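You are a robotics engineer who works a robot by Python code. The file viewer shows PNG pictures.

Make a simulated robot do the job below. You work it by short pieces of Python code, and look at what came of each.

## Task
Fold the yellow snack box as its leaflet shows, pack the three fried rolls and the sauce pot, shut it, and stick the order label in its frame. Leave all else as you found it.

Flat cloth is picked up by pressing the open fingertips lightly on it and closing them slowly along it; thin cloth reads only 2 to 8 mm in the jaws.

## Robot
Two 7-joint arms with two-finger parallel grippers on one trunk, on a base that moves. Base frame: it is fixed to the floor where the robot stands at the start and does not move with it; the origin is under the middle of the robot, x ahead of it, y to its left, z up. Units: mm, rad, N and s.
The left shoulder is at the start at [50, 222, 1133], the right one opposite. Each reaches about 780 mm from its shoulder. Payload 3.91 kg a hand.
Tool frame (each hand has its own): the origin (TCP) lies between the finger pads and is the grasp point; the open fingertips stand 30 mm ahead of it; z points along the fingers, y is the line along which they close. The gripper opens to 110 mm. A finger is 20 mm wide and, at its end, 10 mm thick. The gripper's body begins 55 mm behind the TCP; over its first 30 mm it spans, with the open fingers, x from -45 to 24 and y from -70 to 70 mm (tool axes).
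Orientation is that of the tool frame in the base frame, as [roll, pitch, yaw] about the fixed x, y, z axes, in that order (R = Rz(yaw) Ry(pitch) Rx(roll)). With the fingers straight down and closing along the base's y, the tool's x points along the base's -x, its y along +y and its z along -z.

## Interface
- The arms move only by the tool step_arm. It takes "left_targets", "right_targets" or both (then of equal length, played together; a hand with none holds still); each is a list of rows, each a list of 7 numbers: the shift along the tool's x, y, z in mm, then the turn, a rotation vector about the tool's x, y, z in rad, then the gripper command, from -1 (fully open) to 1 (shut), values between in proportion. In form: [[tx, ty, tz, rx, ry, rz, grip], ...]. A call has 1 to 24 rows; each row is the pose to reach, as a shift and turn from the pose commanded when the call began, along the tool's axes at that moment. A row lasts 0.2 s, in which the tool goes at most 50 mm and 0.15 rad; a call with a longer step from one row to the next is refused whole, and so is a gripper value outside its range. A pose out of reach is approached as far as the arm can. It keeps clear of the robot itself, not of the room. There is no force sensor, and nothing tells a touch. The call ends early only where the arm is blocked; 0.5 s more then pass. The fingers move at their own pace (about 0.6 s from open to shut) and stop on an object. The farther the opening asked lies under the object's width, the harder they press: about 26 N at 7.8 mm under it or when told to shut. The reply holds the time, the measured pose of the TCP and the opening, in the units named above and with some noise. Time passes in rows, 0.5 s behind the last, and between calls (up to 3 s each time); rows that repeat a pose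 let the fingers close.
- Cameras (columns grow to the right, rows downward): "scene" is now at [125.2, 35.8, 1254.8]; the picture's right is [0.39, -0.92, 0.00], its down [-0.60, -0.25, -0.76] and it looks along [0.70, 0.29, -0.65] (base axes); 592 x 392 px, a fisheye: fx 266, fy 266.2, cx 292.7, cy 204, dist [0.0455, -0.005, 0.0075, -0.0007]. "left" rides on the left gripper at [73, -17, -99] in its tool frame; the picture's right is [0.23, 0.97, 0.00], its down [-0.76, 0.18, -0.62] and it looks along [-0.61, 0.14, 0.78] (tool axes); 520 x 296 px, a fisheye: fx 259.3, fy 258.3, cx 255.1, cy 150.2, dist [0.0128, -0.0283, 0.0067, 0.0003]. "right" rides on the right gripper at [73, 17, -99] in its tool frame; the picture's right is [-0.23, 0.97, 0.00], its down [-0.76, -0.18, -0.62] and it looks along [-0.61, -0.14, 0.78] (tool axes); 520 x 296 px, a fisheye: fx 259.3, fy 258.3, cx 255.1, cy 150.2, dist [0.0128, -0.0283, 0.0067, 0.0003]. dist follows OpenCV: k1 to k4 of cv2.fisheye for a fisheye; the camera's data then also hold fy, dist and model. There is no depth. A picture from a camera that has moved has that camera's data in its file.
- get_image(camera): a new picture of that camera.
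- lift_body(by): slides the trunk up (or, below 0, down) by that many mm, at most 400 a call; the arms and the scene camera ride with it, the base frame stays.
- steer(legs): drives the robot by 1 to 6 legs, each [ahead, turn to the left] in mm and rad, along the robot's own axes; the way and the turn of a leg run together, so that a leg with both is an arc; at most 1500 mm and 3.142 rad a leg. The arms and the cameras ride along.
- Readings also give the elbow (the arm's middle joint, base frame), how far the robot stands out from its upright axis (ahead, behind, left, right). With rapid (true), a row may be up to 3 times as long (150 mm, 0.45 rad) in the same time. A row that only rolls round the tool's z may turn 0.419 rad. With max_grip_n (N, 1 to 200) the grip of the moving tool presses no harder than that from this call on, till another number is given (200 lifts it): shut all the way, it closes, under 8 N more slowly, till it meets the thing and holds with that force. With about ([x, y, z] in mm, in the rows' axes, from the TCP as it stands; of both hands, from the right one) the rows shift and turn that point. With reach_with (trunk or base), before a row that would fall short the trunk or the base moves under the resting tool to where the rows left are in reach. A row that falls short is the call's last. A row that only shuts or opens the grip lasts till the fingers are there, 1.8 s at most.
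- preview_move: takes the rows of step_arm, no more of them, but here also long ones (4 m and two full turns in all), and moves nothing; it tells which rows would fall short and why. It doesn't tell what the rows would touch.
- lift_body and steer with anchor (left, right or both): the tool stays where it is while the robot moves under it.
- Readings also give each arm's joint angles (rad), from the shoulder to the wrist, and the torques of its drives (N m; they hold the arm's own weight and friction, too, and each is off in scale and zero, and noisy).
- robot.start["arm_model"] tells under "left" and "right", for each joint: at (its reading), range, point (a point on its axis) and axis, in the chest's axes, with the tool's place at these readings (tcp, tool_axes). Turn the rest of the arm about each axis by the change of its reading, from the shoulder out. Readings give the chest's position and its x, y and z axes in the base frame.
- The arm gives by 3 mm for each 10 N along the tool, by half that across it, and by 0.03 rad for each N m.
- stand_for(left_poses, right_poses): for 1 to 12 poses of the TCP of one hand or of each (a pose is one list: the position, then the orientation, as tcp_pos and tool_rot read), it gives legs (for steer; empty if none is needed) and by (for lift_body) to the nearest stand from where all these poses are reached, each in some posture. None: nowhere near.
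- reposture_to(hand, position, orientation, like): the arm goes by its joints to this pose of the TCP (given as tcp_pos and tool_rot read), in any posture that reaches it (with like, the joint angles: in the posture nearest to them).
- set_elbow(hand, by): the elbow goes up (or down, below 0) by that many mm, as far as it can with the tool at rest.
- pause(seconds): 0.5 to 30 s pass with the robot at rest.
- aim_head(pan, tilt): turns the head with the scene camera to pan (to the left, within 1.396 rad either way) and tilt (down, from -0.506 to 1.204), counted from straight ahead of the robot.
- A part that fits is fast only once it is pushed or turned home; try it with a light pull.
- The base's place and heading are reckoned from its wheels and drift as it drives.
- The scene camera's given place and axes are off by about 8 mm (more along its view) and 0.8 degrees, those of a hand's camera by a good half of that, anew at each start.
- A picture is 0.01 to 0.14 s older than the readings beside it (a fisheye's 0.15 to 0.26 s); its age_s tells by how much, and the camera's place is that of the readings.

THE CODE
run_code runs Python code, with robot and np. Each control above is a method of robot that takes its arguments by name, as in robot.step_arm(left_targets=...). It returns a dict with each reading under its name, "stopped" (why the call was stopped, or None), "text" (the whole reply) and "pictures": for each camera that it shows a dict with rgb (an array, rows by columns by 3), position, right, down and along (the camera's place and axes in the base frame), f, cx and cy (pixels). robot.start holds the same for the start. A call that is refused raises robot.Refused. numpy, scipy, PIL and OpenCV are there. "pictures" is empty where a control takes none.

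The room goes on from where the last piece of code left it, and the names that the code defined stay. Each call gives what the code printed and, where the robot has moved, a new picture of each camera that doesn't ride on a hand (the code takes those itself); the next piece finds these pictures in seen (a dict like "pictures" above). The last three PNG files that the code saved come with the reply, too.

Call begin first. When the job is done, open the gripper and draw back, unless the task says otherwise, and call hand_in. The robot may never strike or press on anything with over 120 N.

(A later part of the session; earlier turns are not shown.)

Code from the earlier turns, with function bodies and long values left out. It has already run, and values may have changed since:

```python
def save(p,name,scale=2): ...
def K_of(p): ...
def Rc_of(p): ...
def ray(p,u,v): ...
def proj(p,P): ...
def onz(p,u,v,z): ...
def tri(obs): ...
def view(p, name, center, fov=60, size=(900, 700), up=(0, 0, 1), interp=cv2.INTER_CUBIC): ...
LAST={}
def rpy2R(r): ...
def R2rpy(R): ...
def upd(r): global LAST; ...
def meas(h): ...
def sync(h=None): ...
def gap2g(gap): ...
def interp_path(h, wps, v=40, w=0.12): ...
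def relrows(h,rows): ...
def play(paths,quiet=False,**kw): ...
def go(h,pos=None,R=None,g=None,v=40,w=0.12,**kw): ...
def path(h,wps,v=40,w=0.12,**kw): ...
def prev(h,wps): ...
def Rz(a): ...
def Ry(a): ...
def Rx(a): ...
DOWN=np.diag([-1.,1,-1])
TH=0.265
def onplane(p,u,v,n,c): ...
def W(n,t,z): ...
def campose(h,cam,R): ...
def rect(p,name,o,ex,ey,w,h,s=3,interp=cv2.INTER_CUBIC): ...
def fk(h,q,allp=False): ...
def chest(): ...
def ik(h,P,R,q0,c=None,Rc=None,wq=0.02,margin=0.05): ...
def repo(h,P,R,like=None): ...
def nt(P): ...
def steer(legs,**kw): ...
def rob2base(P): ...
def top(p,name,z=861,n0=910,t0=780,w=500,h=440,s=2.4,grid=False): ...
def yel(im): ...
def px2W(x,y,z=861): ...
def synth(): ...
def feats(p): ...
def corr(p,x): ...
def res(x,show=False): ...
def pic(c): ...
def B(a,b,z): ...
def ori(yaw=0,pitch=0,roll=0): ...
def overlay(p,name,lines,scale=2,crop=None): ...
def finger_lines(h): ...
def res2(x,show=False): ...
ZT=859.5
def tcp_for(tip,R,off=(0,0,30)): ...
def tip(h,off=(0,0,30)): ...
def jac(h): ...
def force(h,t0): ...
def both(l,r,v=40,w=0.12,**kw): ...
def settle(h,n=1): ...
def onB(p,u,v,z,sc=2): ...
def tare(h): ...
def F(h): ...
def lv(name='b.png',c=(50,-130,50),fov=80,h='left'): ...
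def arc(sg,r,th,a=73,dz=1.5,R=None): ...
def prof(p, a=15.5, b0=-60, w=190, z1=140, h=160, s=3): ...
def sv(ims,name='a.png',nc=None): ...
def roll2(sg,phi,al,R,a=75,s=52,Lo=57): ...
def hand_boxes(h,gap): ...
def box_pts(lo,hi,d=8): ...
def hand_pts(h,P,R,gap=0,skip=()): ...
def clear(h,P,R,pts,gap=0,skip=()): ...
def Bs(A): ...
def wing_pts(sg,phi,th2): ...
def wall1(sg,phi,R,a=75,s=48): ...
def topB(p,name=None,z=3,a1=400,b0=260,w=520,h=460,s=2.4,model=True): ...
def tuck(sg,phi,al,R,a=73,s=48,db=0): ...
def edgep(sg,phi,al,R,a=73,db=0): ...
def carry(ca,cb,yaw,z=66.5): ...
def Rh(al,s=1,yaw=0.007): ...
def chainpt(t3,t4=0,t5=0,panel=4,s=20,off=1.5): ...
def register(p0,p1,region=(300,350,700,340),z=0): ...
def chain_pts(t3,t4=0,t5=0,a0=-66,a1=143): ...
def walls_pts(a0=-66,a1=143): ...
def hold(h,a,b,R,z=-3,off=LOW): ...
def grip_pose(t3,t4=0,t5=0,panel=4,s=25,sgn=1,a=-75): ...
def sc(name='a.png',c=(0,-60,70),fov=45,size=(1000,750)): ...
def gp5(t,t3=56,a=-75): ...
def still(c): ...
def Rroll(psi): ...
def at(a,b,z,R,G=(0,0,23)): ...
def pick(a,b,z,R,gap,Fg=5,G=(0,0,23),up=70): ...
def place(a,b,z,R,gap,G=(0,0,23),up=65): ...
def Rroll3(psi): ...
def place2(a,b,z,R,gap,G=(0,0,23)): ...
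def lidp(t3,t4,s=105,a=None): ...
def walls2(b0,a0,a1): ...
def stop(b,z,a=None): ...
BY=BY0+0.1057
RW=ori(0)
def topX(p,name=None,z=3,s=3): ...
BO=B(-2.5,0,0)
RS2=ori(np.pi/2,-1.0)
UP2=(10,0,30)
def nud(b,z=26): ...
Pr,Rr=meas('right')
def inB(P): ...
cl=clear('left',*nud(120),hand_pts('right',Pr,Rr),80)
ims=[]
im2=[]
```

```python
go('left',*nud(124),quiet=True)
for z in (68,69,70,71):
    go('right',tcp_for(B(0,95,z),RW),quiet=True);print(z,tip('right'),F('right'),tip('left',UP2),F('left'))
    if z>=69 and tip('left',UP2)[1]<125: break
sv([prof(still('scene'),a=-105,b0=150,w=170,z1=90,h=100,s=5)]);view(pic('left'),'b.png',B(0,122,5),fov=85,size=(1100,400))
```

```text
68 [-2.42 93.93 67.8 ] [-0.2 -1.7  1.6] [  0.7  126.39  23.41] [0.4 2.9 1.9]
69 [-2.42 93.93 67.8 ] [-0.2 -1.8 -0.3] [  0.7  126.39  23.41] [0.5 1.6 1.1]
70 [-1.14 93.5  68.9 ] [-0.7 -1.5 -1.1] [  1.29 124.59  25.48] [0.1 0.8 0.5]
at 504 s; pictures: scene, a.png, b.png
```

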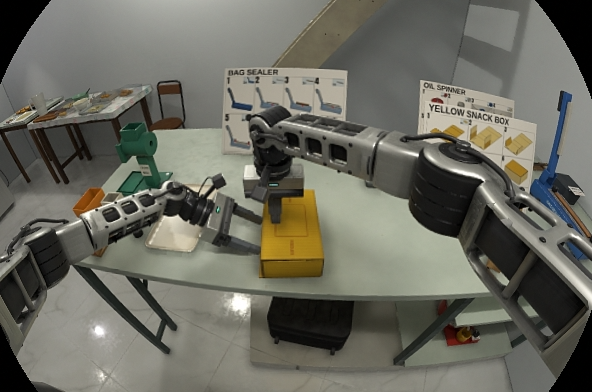

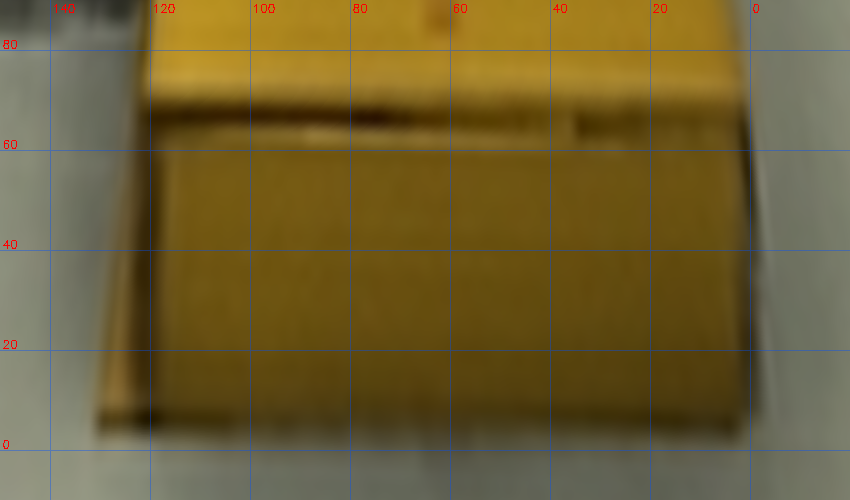

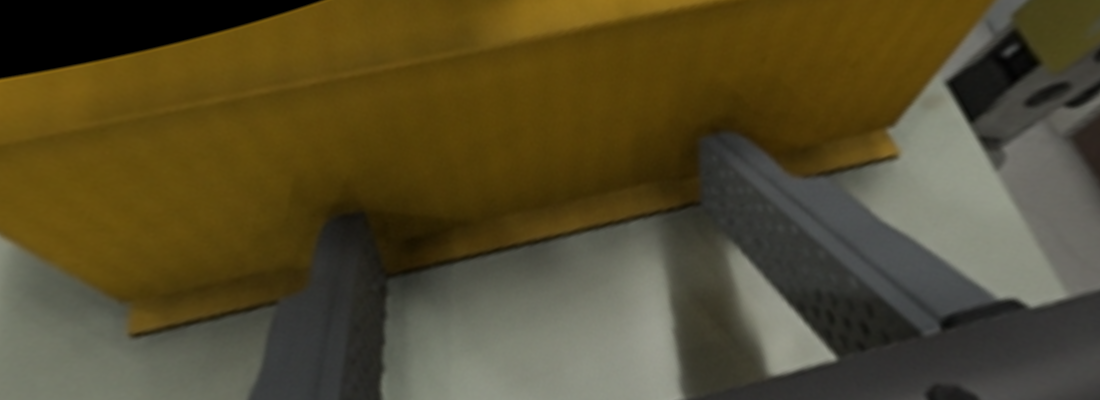

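```python
go('left',*nud(122.8),quiet=True);print(tip('left',UP2),F('left'))
for z in (68,66.5,65,63.5,62):
    go('right',tcp_for(B(0,95,z),RW),quiet=True);f=F('right');print(z,tip('right'),f,tip('left',UP2),F('left'))
    if f[2]>6: break
sv([prof(still('scene'),a=-105,b0=150,w=170,z1=90,h=100,s=5)]);view(pic('left'),'b.png',B(0,122,5),fov=85,size=(1100,400))
```

```text
[  1.76 123.58  24.58] [-0.4  0.8  0.2]
68 [-1.99 93.65 66.1 ] [ 0.5 -1.6  1.2] [  2.1  123.33  24.58] [-0.3  0.6  0.2]
66.5 [-1.95 93.74 66.  ] [-0.7 -2.   4.3] [  2.   123.37  24.78] [-0.3  0.3 -0. ]
65 [-1.93 93.65 65.9 ] [ 0.8 -2.   7.3] [  2.   123.37  24.88] [-0.4  0.3  0.2]
at 506 s; pictures: scene, a.png, b.png
```

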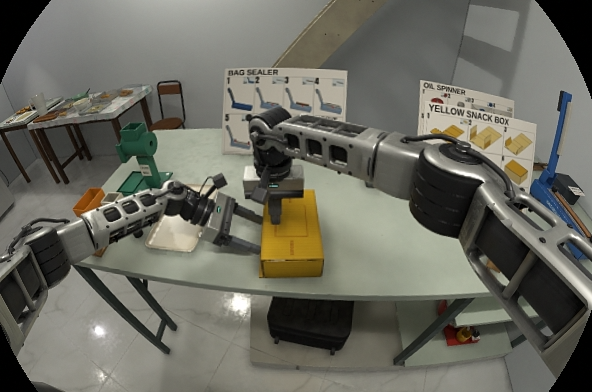

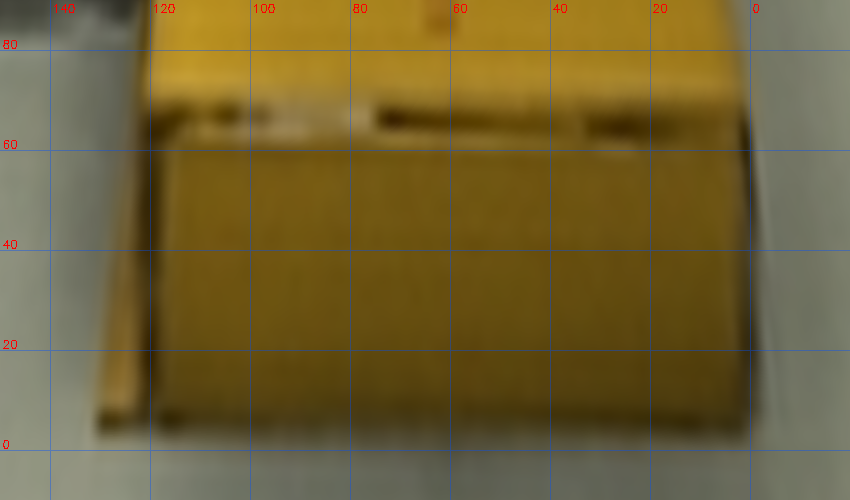

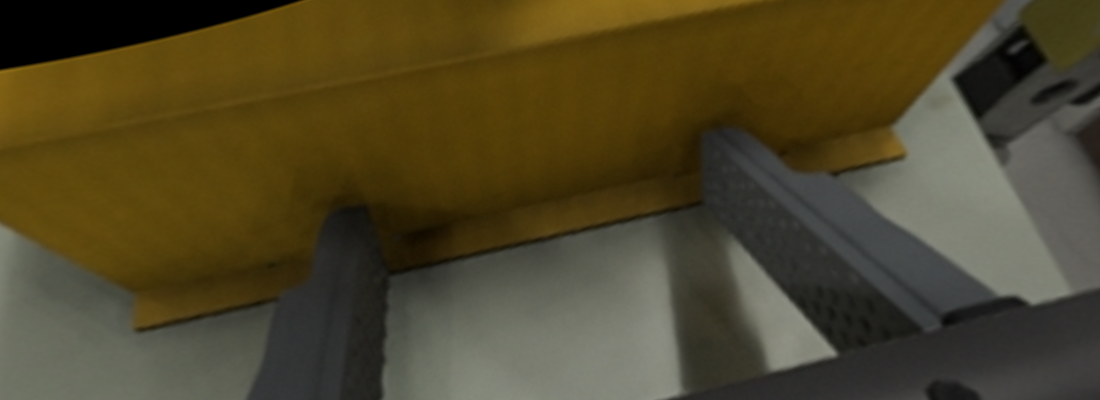

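```python
go('left',*nud(150,30),v=8,quiet=True)
go('right',tcp_for(B(0,95,63),RW),quiet=True);print(tip('right'),F('right'));upd(robot.pause(seconds=1))
ims=[prof(pic('scene'),a=-105,b0=150,w=170,z1=90,h=100,s=5)];im2=[view(pic('left'),None,B(0,122,5),fov=85,size=(1100,400))]
go('right',tcp_for(B(0,95,72),RW),v=2,quiet=True);go('right',tcp_for(B(0,80,130),RW),v=10,quiet=True);upd(robot.pause(seconds=3))
ims.append(prof(pic('scene'),a=-105,b0=150,w=170,z1=90,h=100,s=5));im2.append(view(pic('left'),None,B(0,122,5),fov=85,size=(1100,400)))
sv(ims);sv(im2,'b.png',nc=1)
```

```text
[-2.02 94.25 65.4 ] [ 1.1 -2.2  8.2]
at 515 s; pictures: scene, a.png, b.png
```

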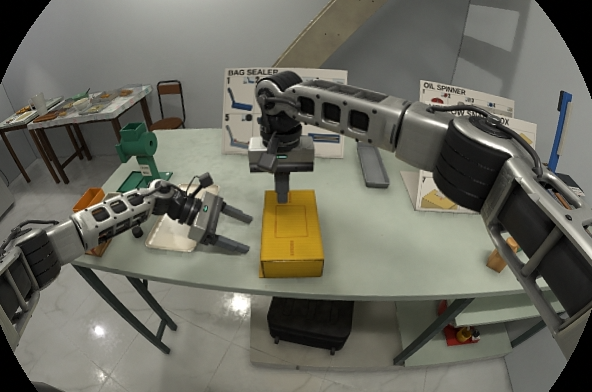

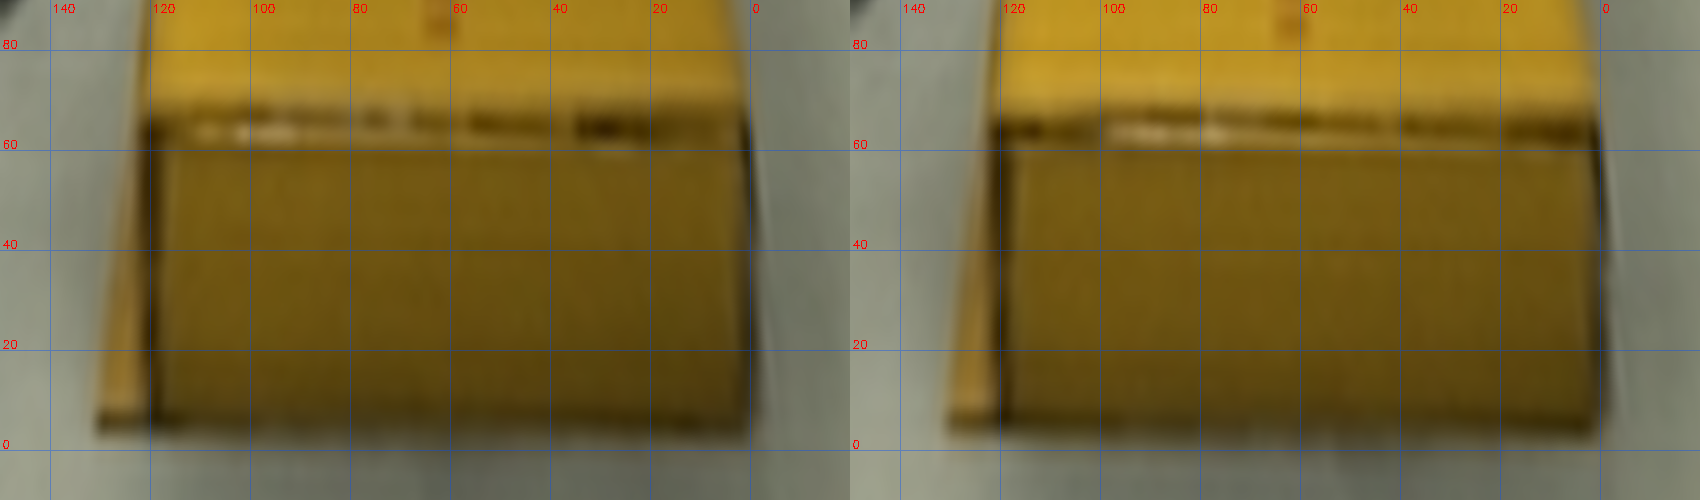

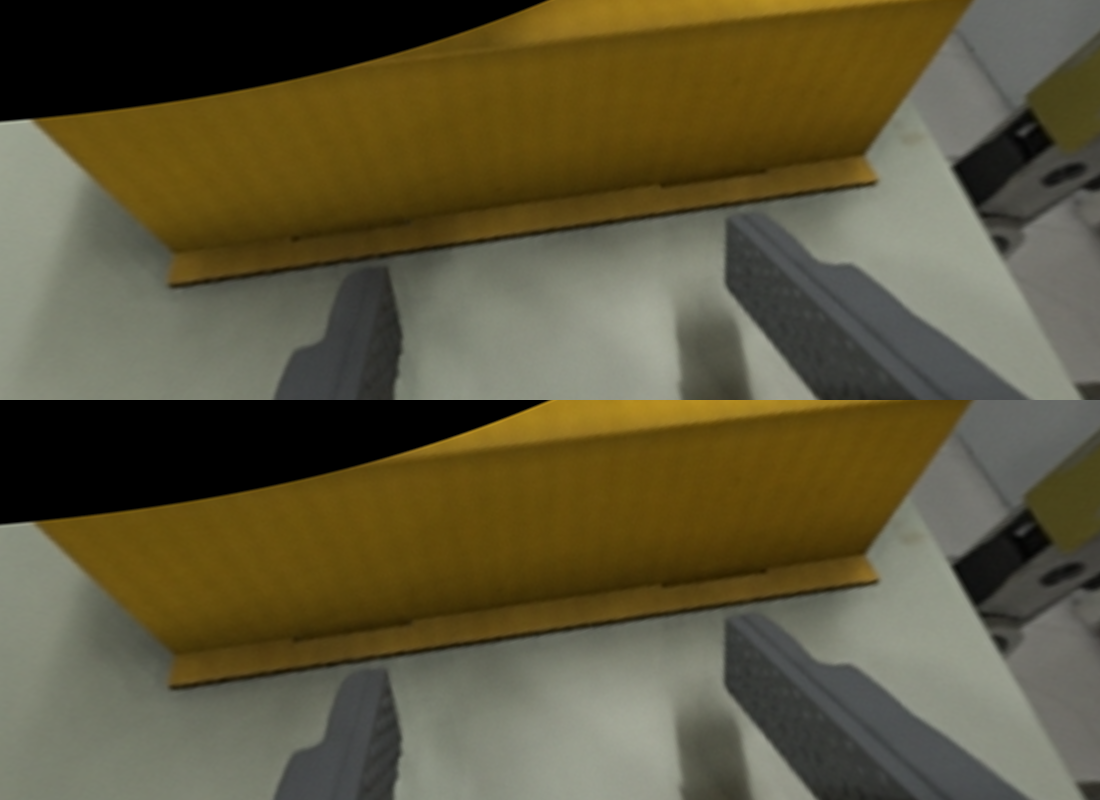

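```python
path('left',[nud(200,90),(B(-60,330,220),ori(0.2))],quiet=True)
go('right',B(0,62,175),ori(0,0.05),g=-1,quiet=True);p=still('right')
i1=topB(p,None,z=65.5,a1=120,b0=140,w=160,h=240,s=4,model=False)
go('right',B(-40,-200,230),ori(0),quiet=True);q=still('scene')
i2=topB(q,None,z=65.5,a1=120,b0=140,w=160,h=240,s=4,model=False);sv([i1,i2])
```

```text
at 523 s; pictures: scene, a.png
```

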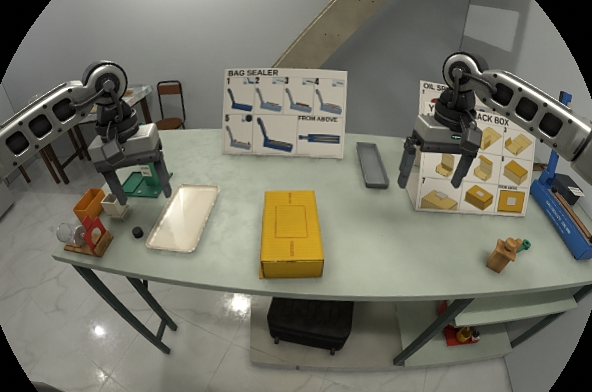

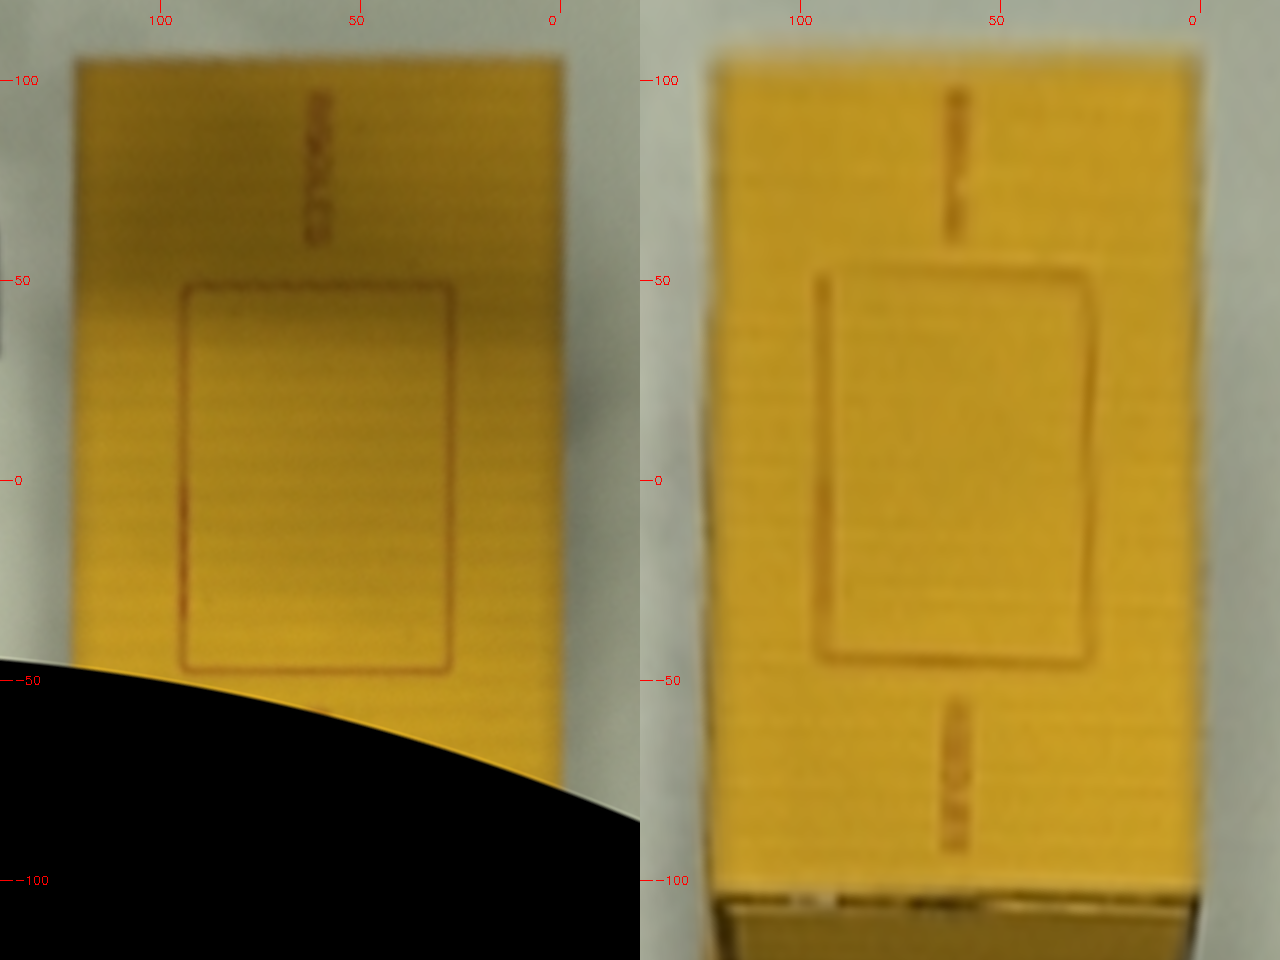

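```python
BOX=(BO.copy(),BY)
steer([[-55,0]])
c,Rc=chest();print(c)
go('left',rob2base([420,130,1190]),Rc@DOWN,g=1,quiet=True)
go('right',rob2base([400,-300,1130]),Rc@Rz(-0.3)@DOWN,g=gap2g(40),quiet=True)
Rhz=np.stack([[0,-1.,0],[0,0,-1.],[1.,0,0]],1)
print(np.linalg.det(Rhz))
q0=np.array(LAST['right_joint angles']);tg=rob2base([440,-230,1060]);q1,e1,e2,el=ik('right',tg,Rc@Rhz,[-0.1,0.3,-0.4,2.2,-1.0,-0.7,0]);print(q1,e1,Rc.T@(el-c))
for f in np.linspace(0,1,9):
    P,R=fk('right',q0+(q1-q0)*f);print(P+[0,0,c[2]],clear('left',*meas('left'),hand_pts('right',c+Rc@P,Rc@R,40)))
```

```text
None robot n,t [ 44.05 540.32] hd-TH 0.02 time 524.3
[ -98.2  535.3 1225.2]
1.0
[-0.12  0.76 -0.4   2.36 -0.69 -0.82 -0.34] 0.014310613182352414 [  42.36 -422.4  -220.23]
[ 400.09 -300.69 1130.38] ('body', 288.7)
[ 405.58 -210.12 1096.99] ('body', 231.2)
[ 397.86 -127.91 1090.28] ('body', 184.2)
[ 390.82  -68.33 1107.35] ('body', 156.2)
[ 395.63  -41.21 1135.42] ('body', 119.8)
[ 414.71  -49.93 1156.2 ] ('body', 101.9)
[ 439.63  -90.96 1153.25] ('body', 133.8)
[ 453.99 -155.15 1119.09] ('body', 199.3)
[ 440.14 -230.04 1058.89] ('body', 271.7)
at 528 s; pictures: scene
```

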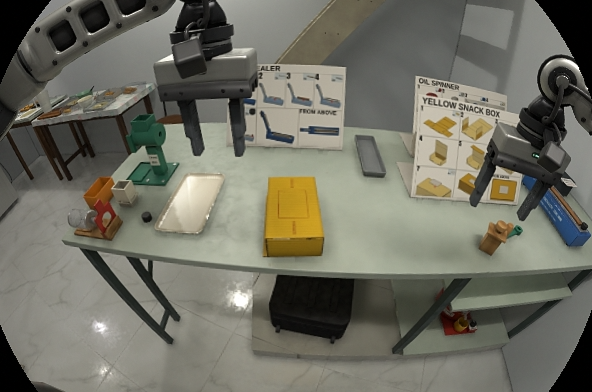

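```python
repo('right',tg,Rc@Rhz,q1);print(LAST['stands out'])
go('right',rob2base([430,-180,1060]),Rc@Rhz,quiet=True)
r=upd(robot.set_elbow(hand='right',by=-60));sync();print(LAST['stands out'],LAST['right_joint angles'],Rc.T@(np.array(LAST['right_elbow'])-c),Rc.T@(np.array(LAST['left_elbow'])-c))
```

```text
None [ 388.7  436.4 1059.5] [0.099, 1.002, -0.689, 2.36, -0.742, -0.997, -0.07] [114.1, 109.0, 1056.7] 534.0
[470.0, 293.0, 441.0, 536.0]
[463.0, 293.0, 442.0, 425.0] [-0.12, 0.497, -0.469, 2.375, -0.745, -0.836, -0.578] [  35.65 -355.77 -264.8 ] [289.08 378.3   87.13]
at 536 s; pictures: scene
```

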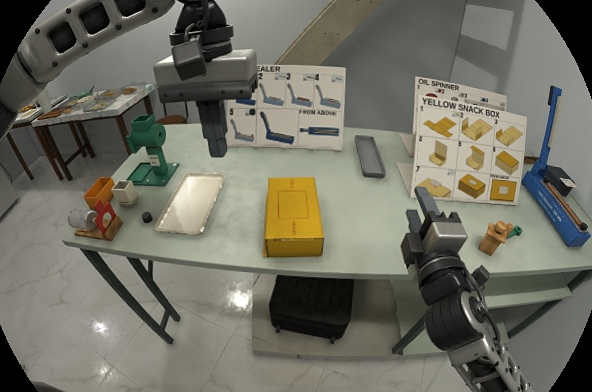

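```python
upd(robot.aim_head(pan=-0.5,tilt=0.6))
steer([[0,1.53],[-350,0]])
p=pic('scene');save(p,'a.png')
```

```text
None robot n,t [ 24.87 190.54] hd-TH 1.501 time 543.4
at 543 s; pictures: scene, a.png
```

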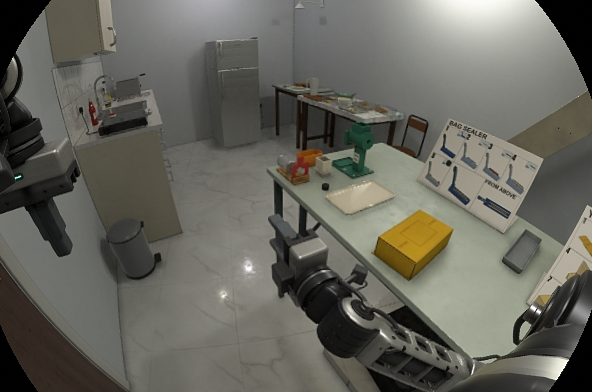

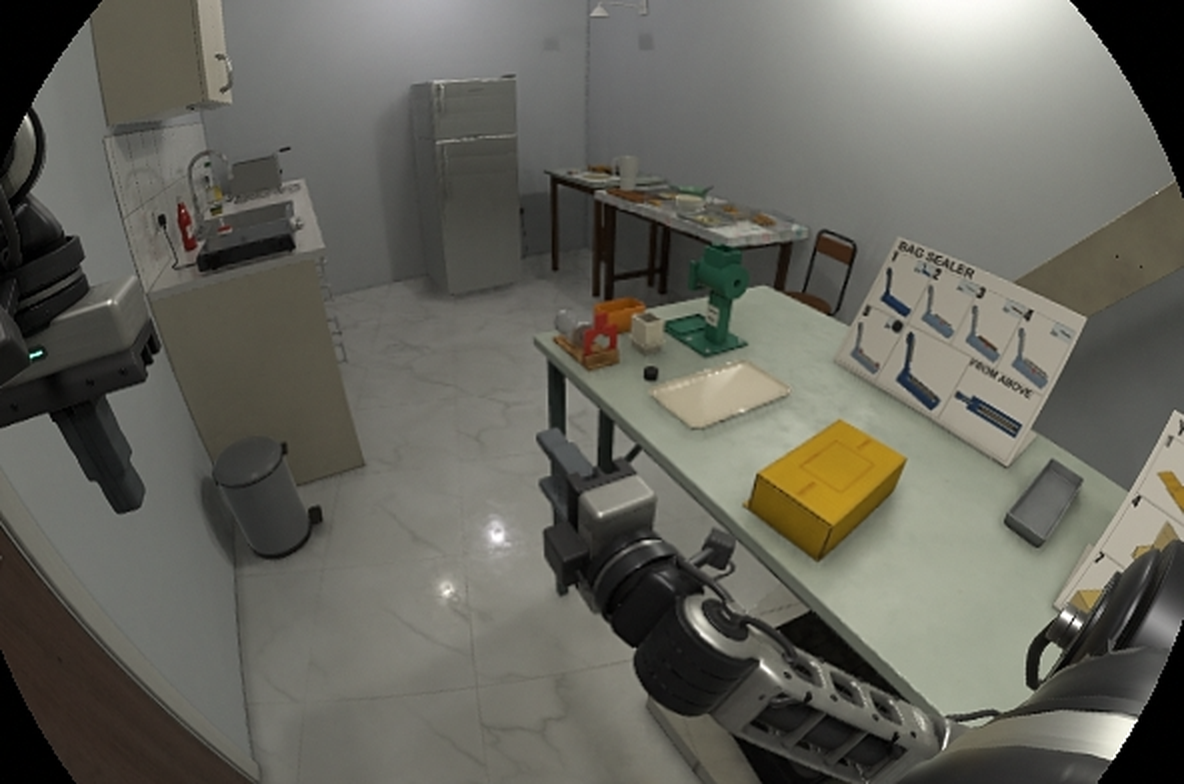

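```python
def toRob(P):
    c,Rc=chest();c=c.copy();c[2]=0;return (np.asarray(P)-c)@Rc
def onR(p,u,v,z=0,sc=2): return toRob(onz(p,(u+.5)/sc-.5,(v+.5)/sc-.5,ZT+z))
E=np.array([onR(p,*uv) for uv in [(535,337),(640,433),(760,553),(900,693)]]);print(E,np.polyfit(E[:,0],E[:,1],1))
print('box near right corner',onR(p,820,560),'was t=',nt(B(-105,0,0)))
```

```text
[[1059.19 -414.46  860.26]
 [ 673.59 -428.78  859.99]
 [ 390.23 -428.63  859.79]
 [ 150.66 -430.66  859.62]] [   0.02 -435.29]
box near right corner [ 339.15 -488.94  859.76] was t= [530.   519.51 859.5 ]
at 543 s; pictures: none, as the robot has not moved
```

```python
steer([[-250,0],[0,-1.2]])
upd(robot.aim_head(pan=-0.8,tilt=0.6));p=pic('scene');save(p,'a.png');print(LAST['stands out'])
```

```text
None robot n,t [  5.77 -53.58] hd-TH 0.381 time 548.2
[464.0, 293.0, 441.0, 426.0]
at 549 s; pictures: scene, a.png
```

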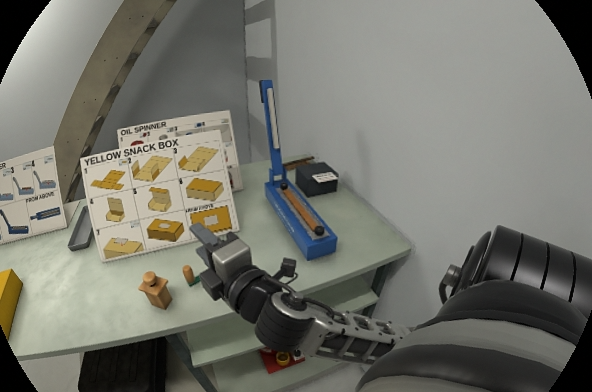

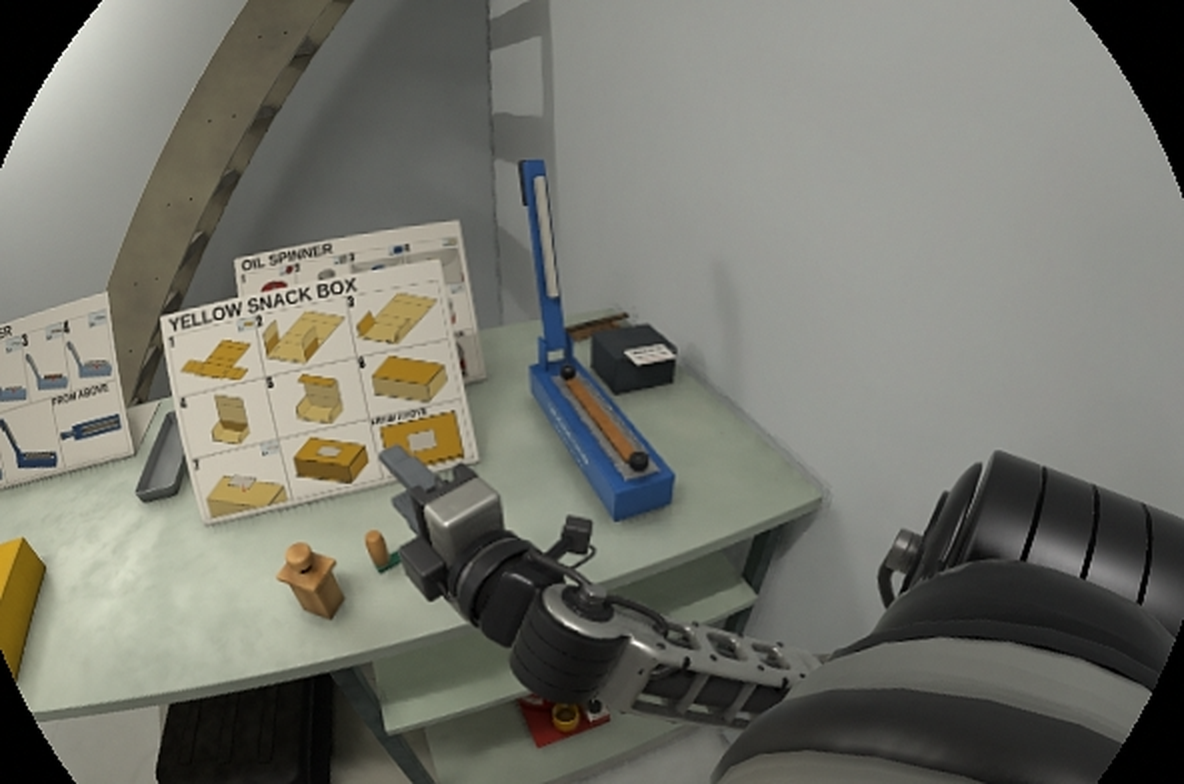

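```python
def onW(p,u,v,z=0,sc=2): return onz(p,(u+.5)/sc-.5,(v+.5)/sc-.5,ZT+z)
Cn=onW(p,822,497);E1=onW(p,360,651);E2=onW(p,100,706);d=E2-Cn
BY=np.arctan2(-d[0],d[1]);BO=Cn.copy();BO[2]=0;print(BY-TH,inB(E1),'robot',inB(chest()[0]),'hd',LAST['robot x, y, heading'][2]-BY)
for n_,(u,v,z) in dict(sealFL=(618,520,0),sealFR=(671,502,0),sealBL=(534,395,0),dispFL=(615,397,0),dispFR=(674,380,0),dispBL=(591,368,0),tableRB=(690,365,0),leafR=(479,460,0)).items(): print(n_,onB(p,u,v,z))
for z in (50,60,70,80): print(z,onB(p,615,364,z),onB(p,676,346,z),onB(p,650,354,z))
for z in (40,50,60): print(z,onB(p,614,485,z),onB(p,674,474,z))
view(p,'a.png',onW(p,640,360,40),fov=22,size=(1000,750))
```

```text
0.0015180741310328316 [  4.31 629.81   0.  ] robot [-462.47  536.4   367.2 ] hd 0.3784819258689672
sealFL [ 84.3  286.34   0.  ]
sealFR [ 85.64 205.68   0.  ]
sealBL [410.21 289.79   0.  ]
dispFL [350.2  161.91   0.  ]
dispFR [360.65  35.36   0.  ]
dispBL [458.8 159.6   0. ]
tableRB [397.75 -24.05   0.  ]
leafR [272.64 423.07   0.  ]
50 [376.02 151.47  50.  ] [395.4   15.28  50.  ] [385.56  76.59  50.  ]
60 [360.12 159.65  60.  ] [379.07  26.48  60.  ] [369.44  86.43  60.  ]
70 [344.22 167.83  70.  ] [362.74  37.68  70.  ] [353.33  96.27  70.  ]
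80 [328.32 176.01  80.  ] [346.41  48.88  80.  ] [337.22 106.11  80.  ]
40 [108.41 282.44  40.  ] [ 96.13 199.96  40.  ]
50 [ 98.67 287.59  50.  ] [ 86.66 206.91  50.  ]
60 [ 88.93 292.75  60.  ] [ 77.18 213.86  60.  ]
at 549 s; pictures: a.png
```

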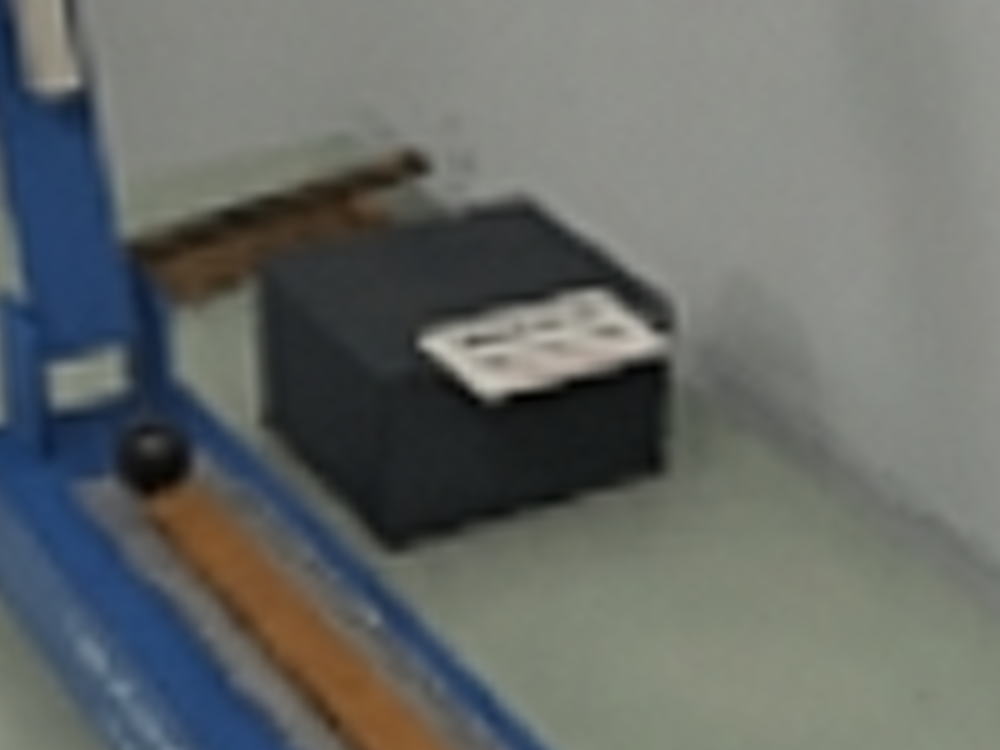

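```python
steer([[0,-0.375],[125,0]])
upd(robot.aim_head(pan=-0.6,tilt=0.65));p=still('scene');save(p,'a.png');print(inB(chest()[0]),LAST['robot x, y, heading'][2]-BY)
topB(p,'b.png',z=0,a1=500,b0=450,w=520,h=540,s=1.8,model=False)
```

```text
None robot n,t [130.32 -53.19] hd-TH 0.003 time 552.1
[-338.01  534.76  366.5 ] 0.002481925868967172
at 554 s; pictures: scene, a.png, b.png
```

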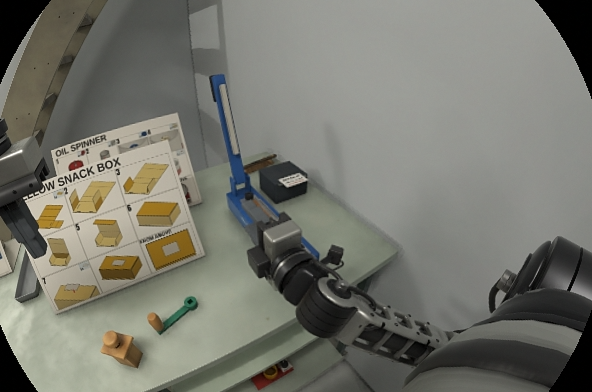

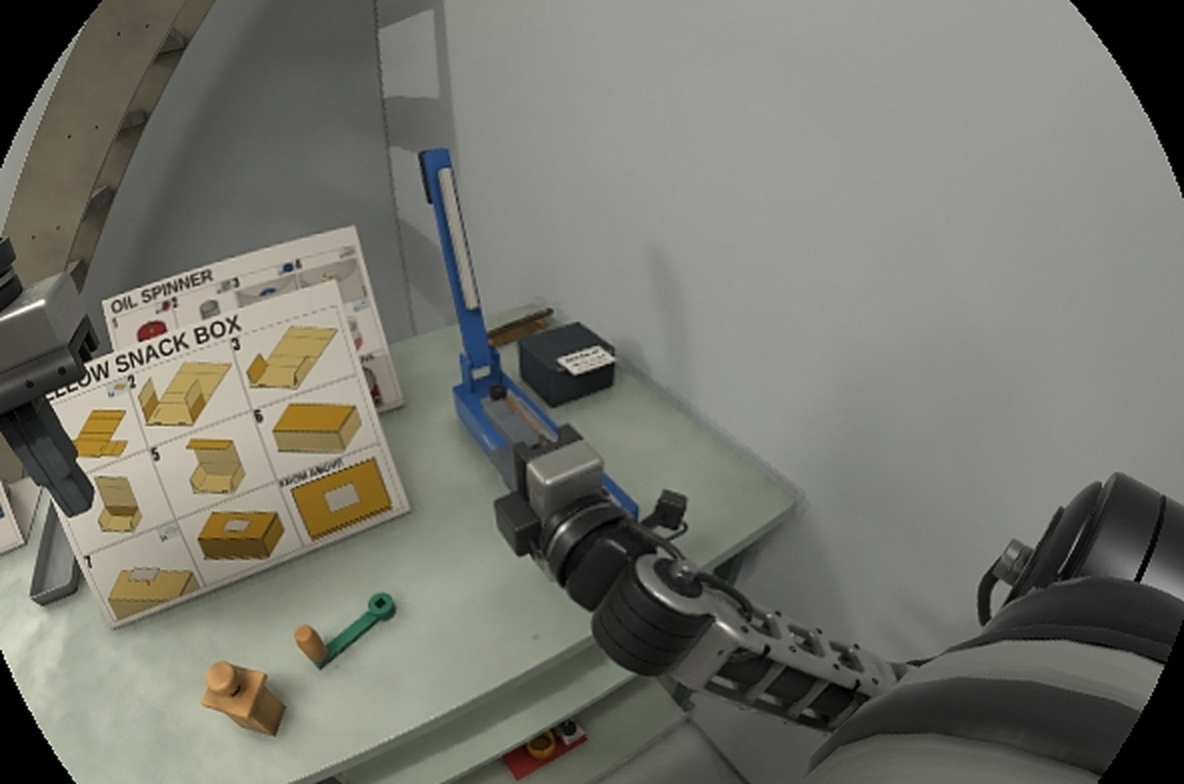

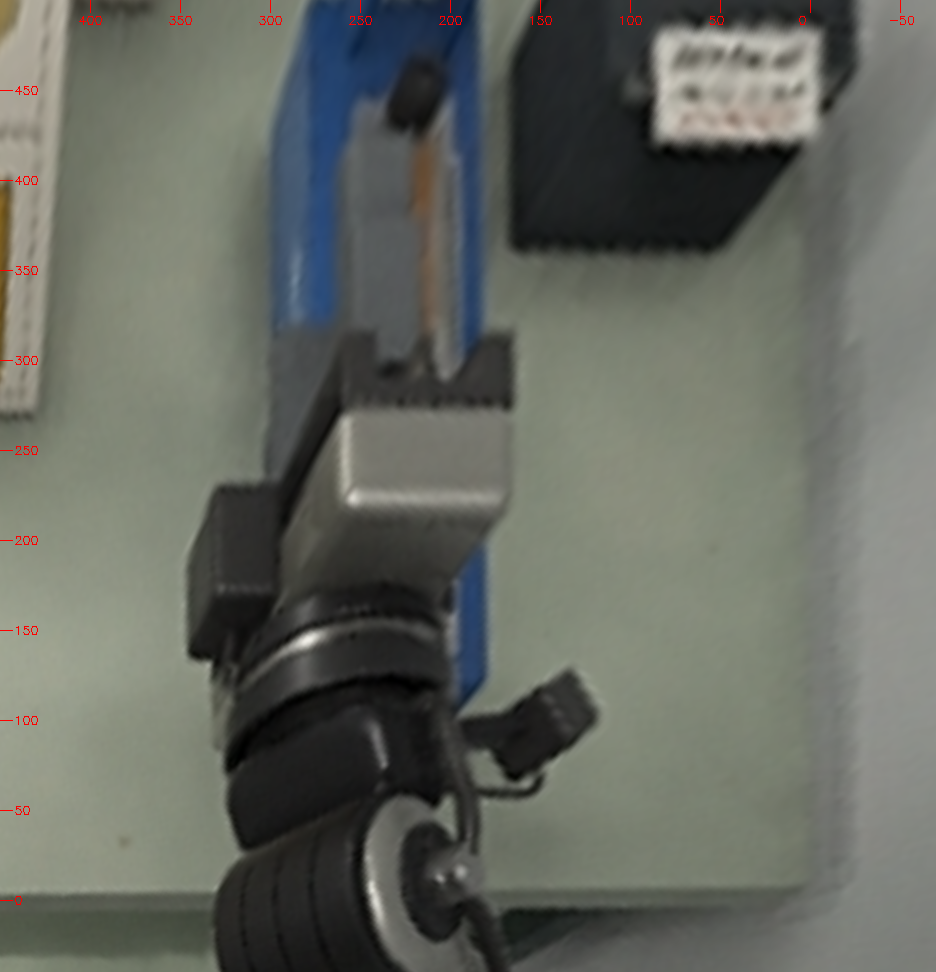

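```python
def Rlab(yaw,pitch): return Rz(BY+yaw)@Ry(pitch)@Rhz
def rinfo():
    P,R=meas('right');hp=inB(hand_pts('right',P,R,LAST['right_finger_gap']));print('tip',tip('right'),'hand b min',hp[:,1].min().round(0),'z min',hp[:,2].min().round(0),'elbow',inB(LAST['right_elbow']),'out',LAST['stands out'][3],LAST['right_joint angles'])
R=Rlab(-0.17,0.25)
r=prev('right',[(B(150,230,190),R),(B(220,160,170),R),(B(300,115,80),Rlab(-0.17,0.12))])
path('right',[(B(150,230,190),R),(B(220,165,170),R)],v=25,quiet=True);rinfo()
LA=still('right');view(LA,'a.png',B(345,105,72),fov=60,size=(1000,750))
```

```text
every row is in reach
tip [249.43 160.67 162.77] hand b min 73.0 z min 116.0 elbow [-225.83  101.62  167.2 ] out 508.0 [0.192, 0.815, -0.239, 1.878, -0.033, -0.731, -0.668]
at 557 s; pictures: scene, a.png
```

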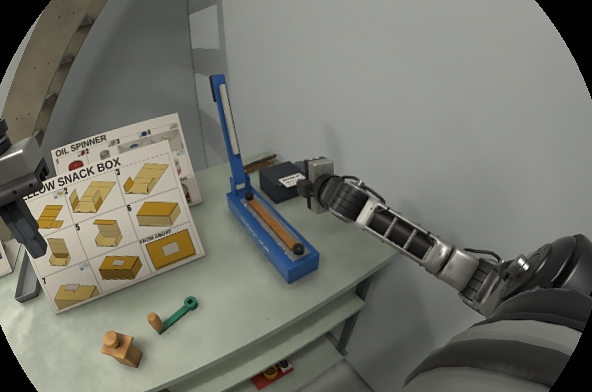

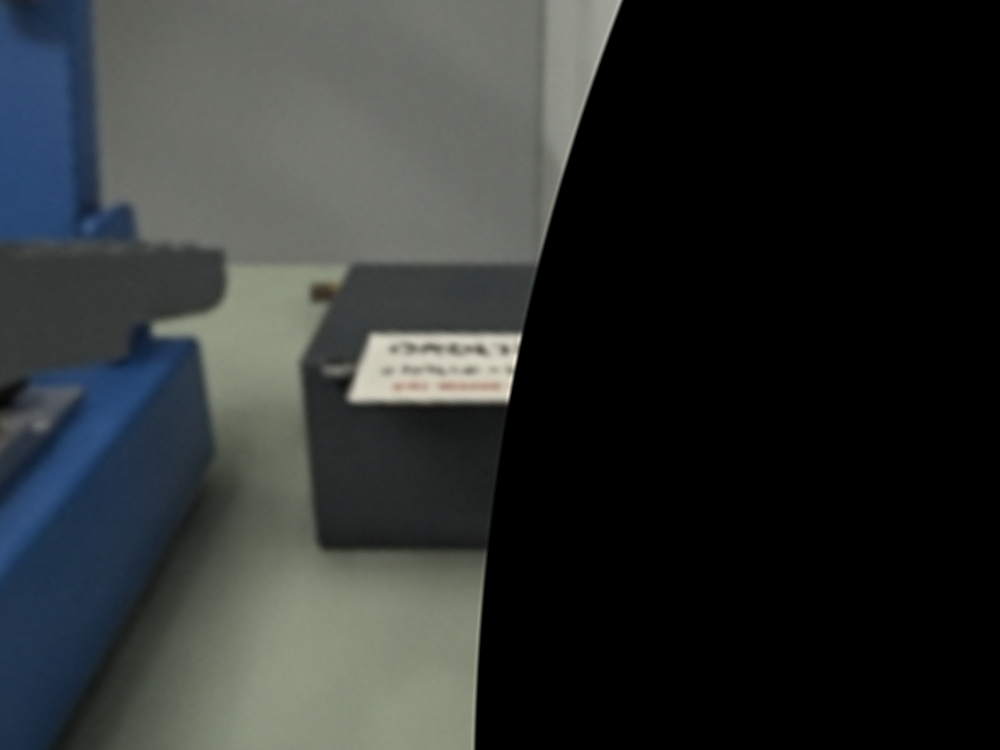

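```python
upd(robot.set_elbow(hand='right',by=-35));sync('right');rinfo()
R=Rlab(-0.22,0.2)
go('right',tcp_for(B(275,118,125),R),R,v=12,quiet=True);rinfo()
LB=still('right')
save(LA,'a.png',3);save(LB,'b.png',3)
```

```text
tip [249.33 160.69 162.57] hand b min 73.0 z min 116.0 elbow [-229.    132.14  133.9 ] out 470.0 [0.155, 0.651, -0.087, 1.878, 0.037, -0.733, -0.927]
tip [274.36 116.71 124.78] hand b min 35.0 z min 73.0 elbow [-221.77  146.85  127.2 ] out 487.0 [0.187, 0.597, -0.068, 1.635, -0.052, -0.513, -0.904]
at 560 s; pictures: scene, a.png, b.png
```

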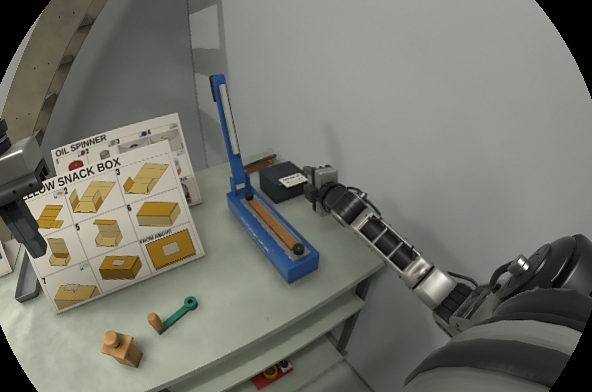

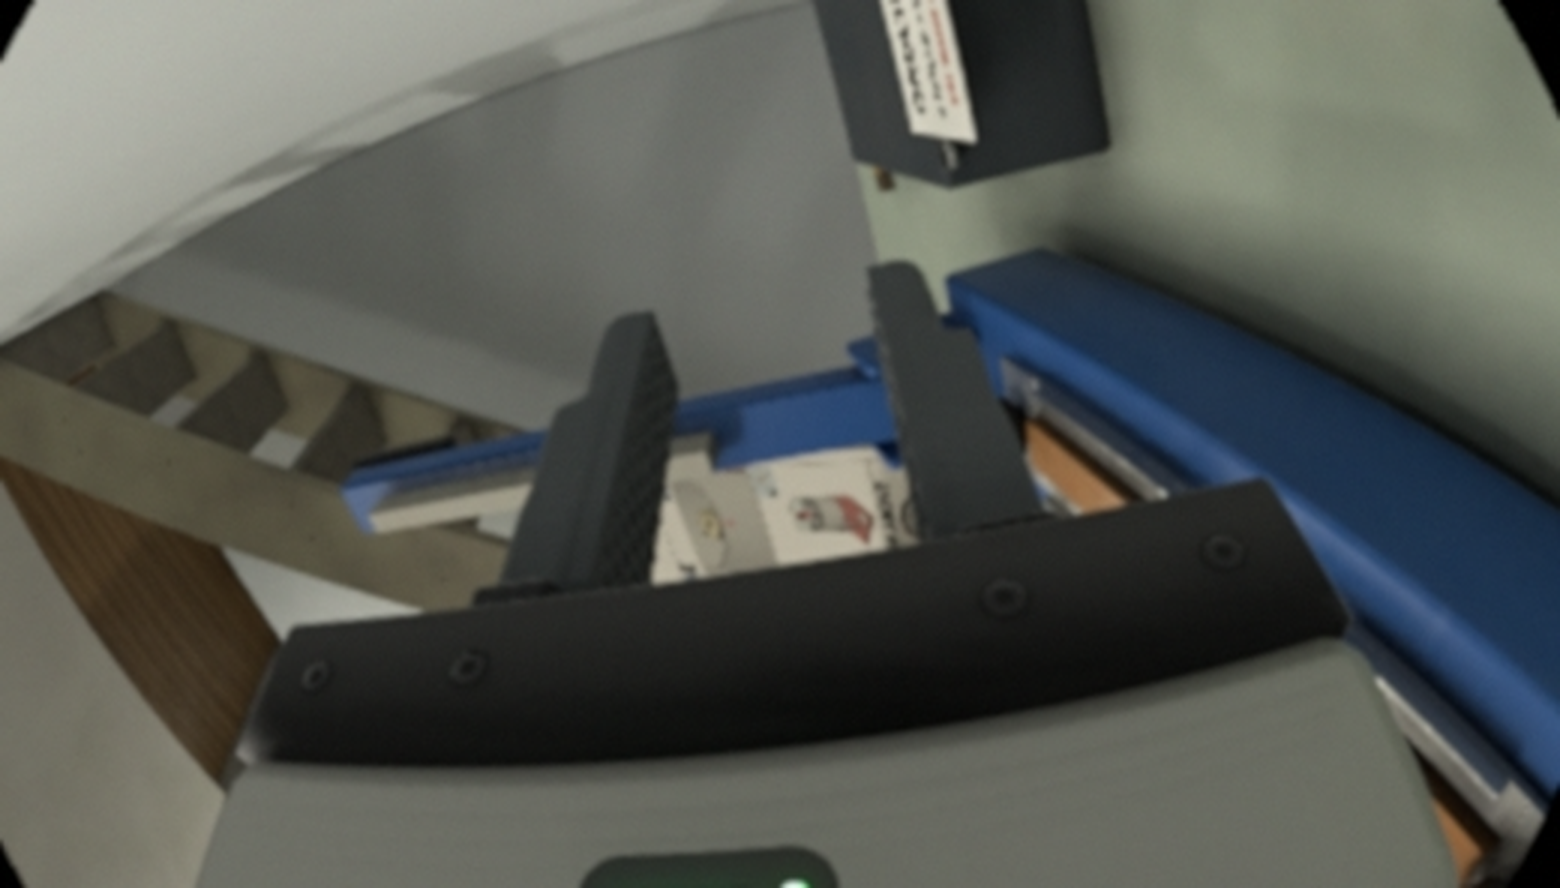

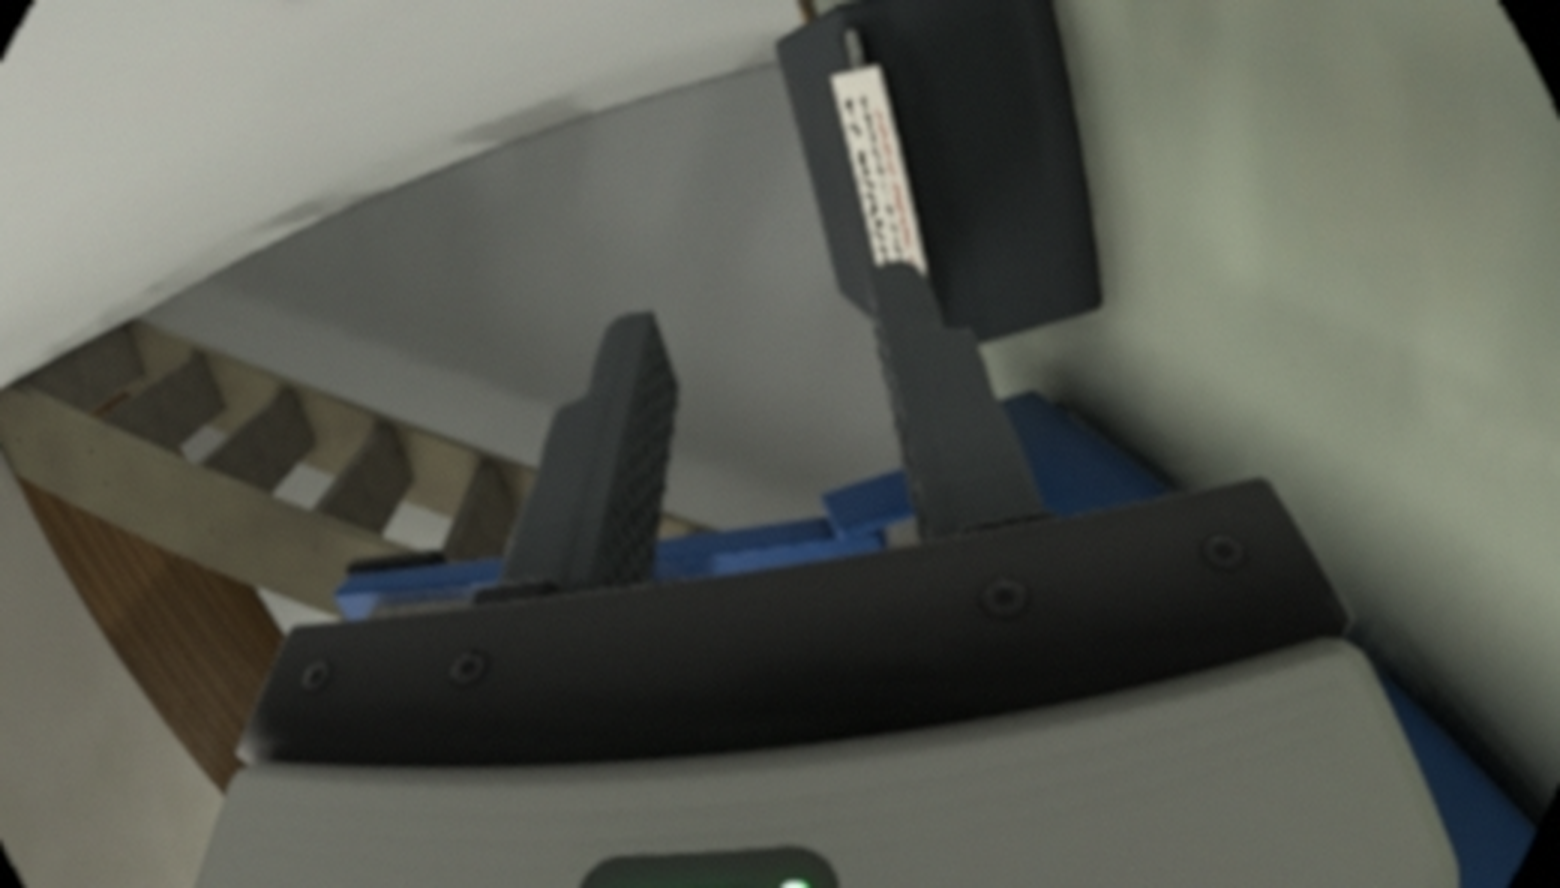

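```python
def T3(*obs):
    X,e=tri([(q,(u+.5)/s_-.5,(v+.5)/s_-.5) for q,u,v,s_ in obs]);return inB(X),np.round(e,1)
print('farL',T3((p,557,357,2),(LA,913,133,3)))
print('nearL',T3((p,571,374,2),(LA,976,143,3),(LB,927,273,3)),T3((LA,976,143,3),(LB,927,273,3)))
print('farR',T3((p,601,346,2),(LB,832,76,3)))
print('nearR',T3((p,615,360,2),(LB,878,66,3)))
print('dispBL',T3((p,556,407,2),(LA,1109,148,3),(LB,1101,304,3)),onB(LA,1109,148,0,3),onB(LB,1101,304,0,3))
for z in (68,70,72,74): print(z,onB(LA,913,133,z,3),onB(LA,976,143,z,3),onB(LB,832,76,z,3),onB(LB,878,66,z,3),onB(LA,951,186,z,3))
```

```text
farL (array([373.14, 147.54,  77.43]), array([2.7, 2.7]))
nearL (array([340.79, 143.76,  66.7 ]), array([1. , 8.2, 7.7])) (array([381.08, 153.7 ,  51.51]), array([7., 7.]))
farR (array([367.13,  71.26,  77.12]), array([1.5, 1.5]))
nearR (array([328.17,  71.83,  72.76]), array([0.6, 0.6]))
dispBL (array([349.13, 165.24,   6.6 ]), array([1.9, 1.3, 1.7])) [358.25 168.73   0.  ] [357.56 168.35   0.  ]
68 [391.23 151.44  68.  ] [335.45 151.11  68.  ] [399.76  72.08  68.  ] [342.06  72.15  68.  ] [364.14 169.97  68.  ]
70 [385.91 150.63  70.  ] [331.15 150.31  70.  ] [391.41  72.08  70.  ] [335.44  72.15  70.  ] [359.32 168.83  70.  ]
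72 [380.6  149.83  72.  ] [326.86 149.51  72.  ] [383.05  72.08  72.  ] [328.81  72.15  72.  ] [354.49 167.68  72.  ]
74 [375.28 149.02  74.  ] [322.56 148.7   74.  ] [374.69  72.08  74.  ] [322.19  72.14  74.  ] [349.67 166.53  74.  ]
at 560 s; pictures: none, as the robot has not moved
```

```python
R=Rlab(-0.13,0.05)
r=prev('right',[(tcp_for(B(290,113,100),R),R),(tcp_for(B(310,112,73),R),R),(tcp_for(B(343,111,73),R),R)]);assert 'every row' in r['text']
path('right',[(tcp_for(B(290,113,100),R),R,gap2g(30))],v=10,quiet=True);rinfo();tare('right')
path('right',[(tcp_for(B(305,112,82),R),R)],v=8,quiet=True);rinfo();print(F('right'))
path('right',[(tcp_for(B(312,112,73),R),R)],v=5,quiet=True);settle('right');rinfo();print(F('right'))
LC=still('right');view(LC,'a.png',B(330,110,72),fov=60,size=(1000,700));sc('b.png',c=(230,150,60),fov=40)
```

```text
every row is in reach
tip [288.78 112.08  99.4 ] hand b min 20.0 z min 34.0 elbow [-215.18  167.96  120.8 ] out 505.0 [0.197, 0.515, -0.023, 1.408, -0.157, -0.124, -0.904]
tip [305.1  109.95  81.57] hand b min 18.0 z min 16.0 elbow [-200.45  178.24  117.9 ] out 507.0 [0.267, 0.475, -0.031, 1.271, -0.185, -0.049, -0.92]
[-3.7 -0.9  0.6]
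tip [311.19 111.71  74.05] hand b min 20.0 z min 8.0 elbow [-189.98  186.99  114.  ] out 506.0 [0.295, 0.442, -0.021, 1.208, -0.206, -0.003, -0.935]
[-2.5 -1.3  0.3]
at 565 s; pictures: scene, a.png, b.png
```

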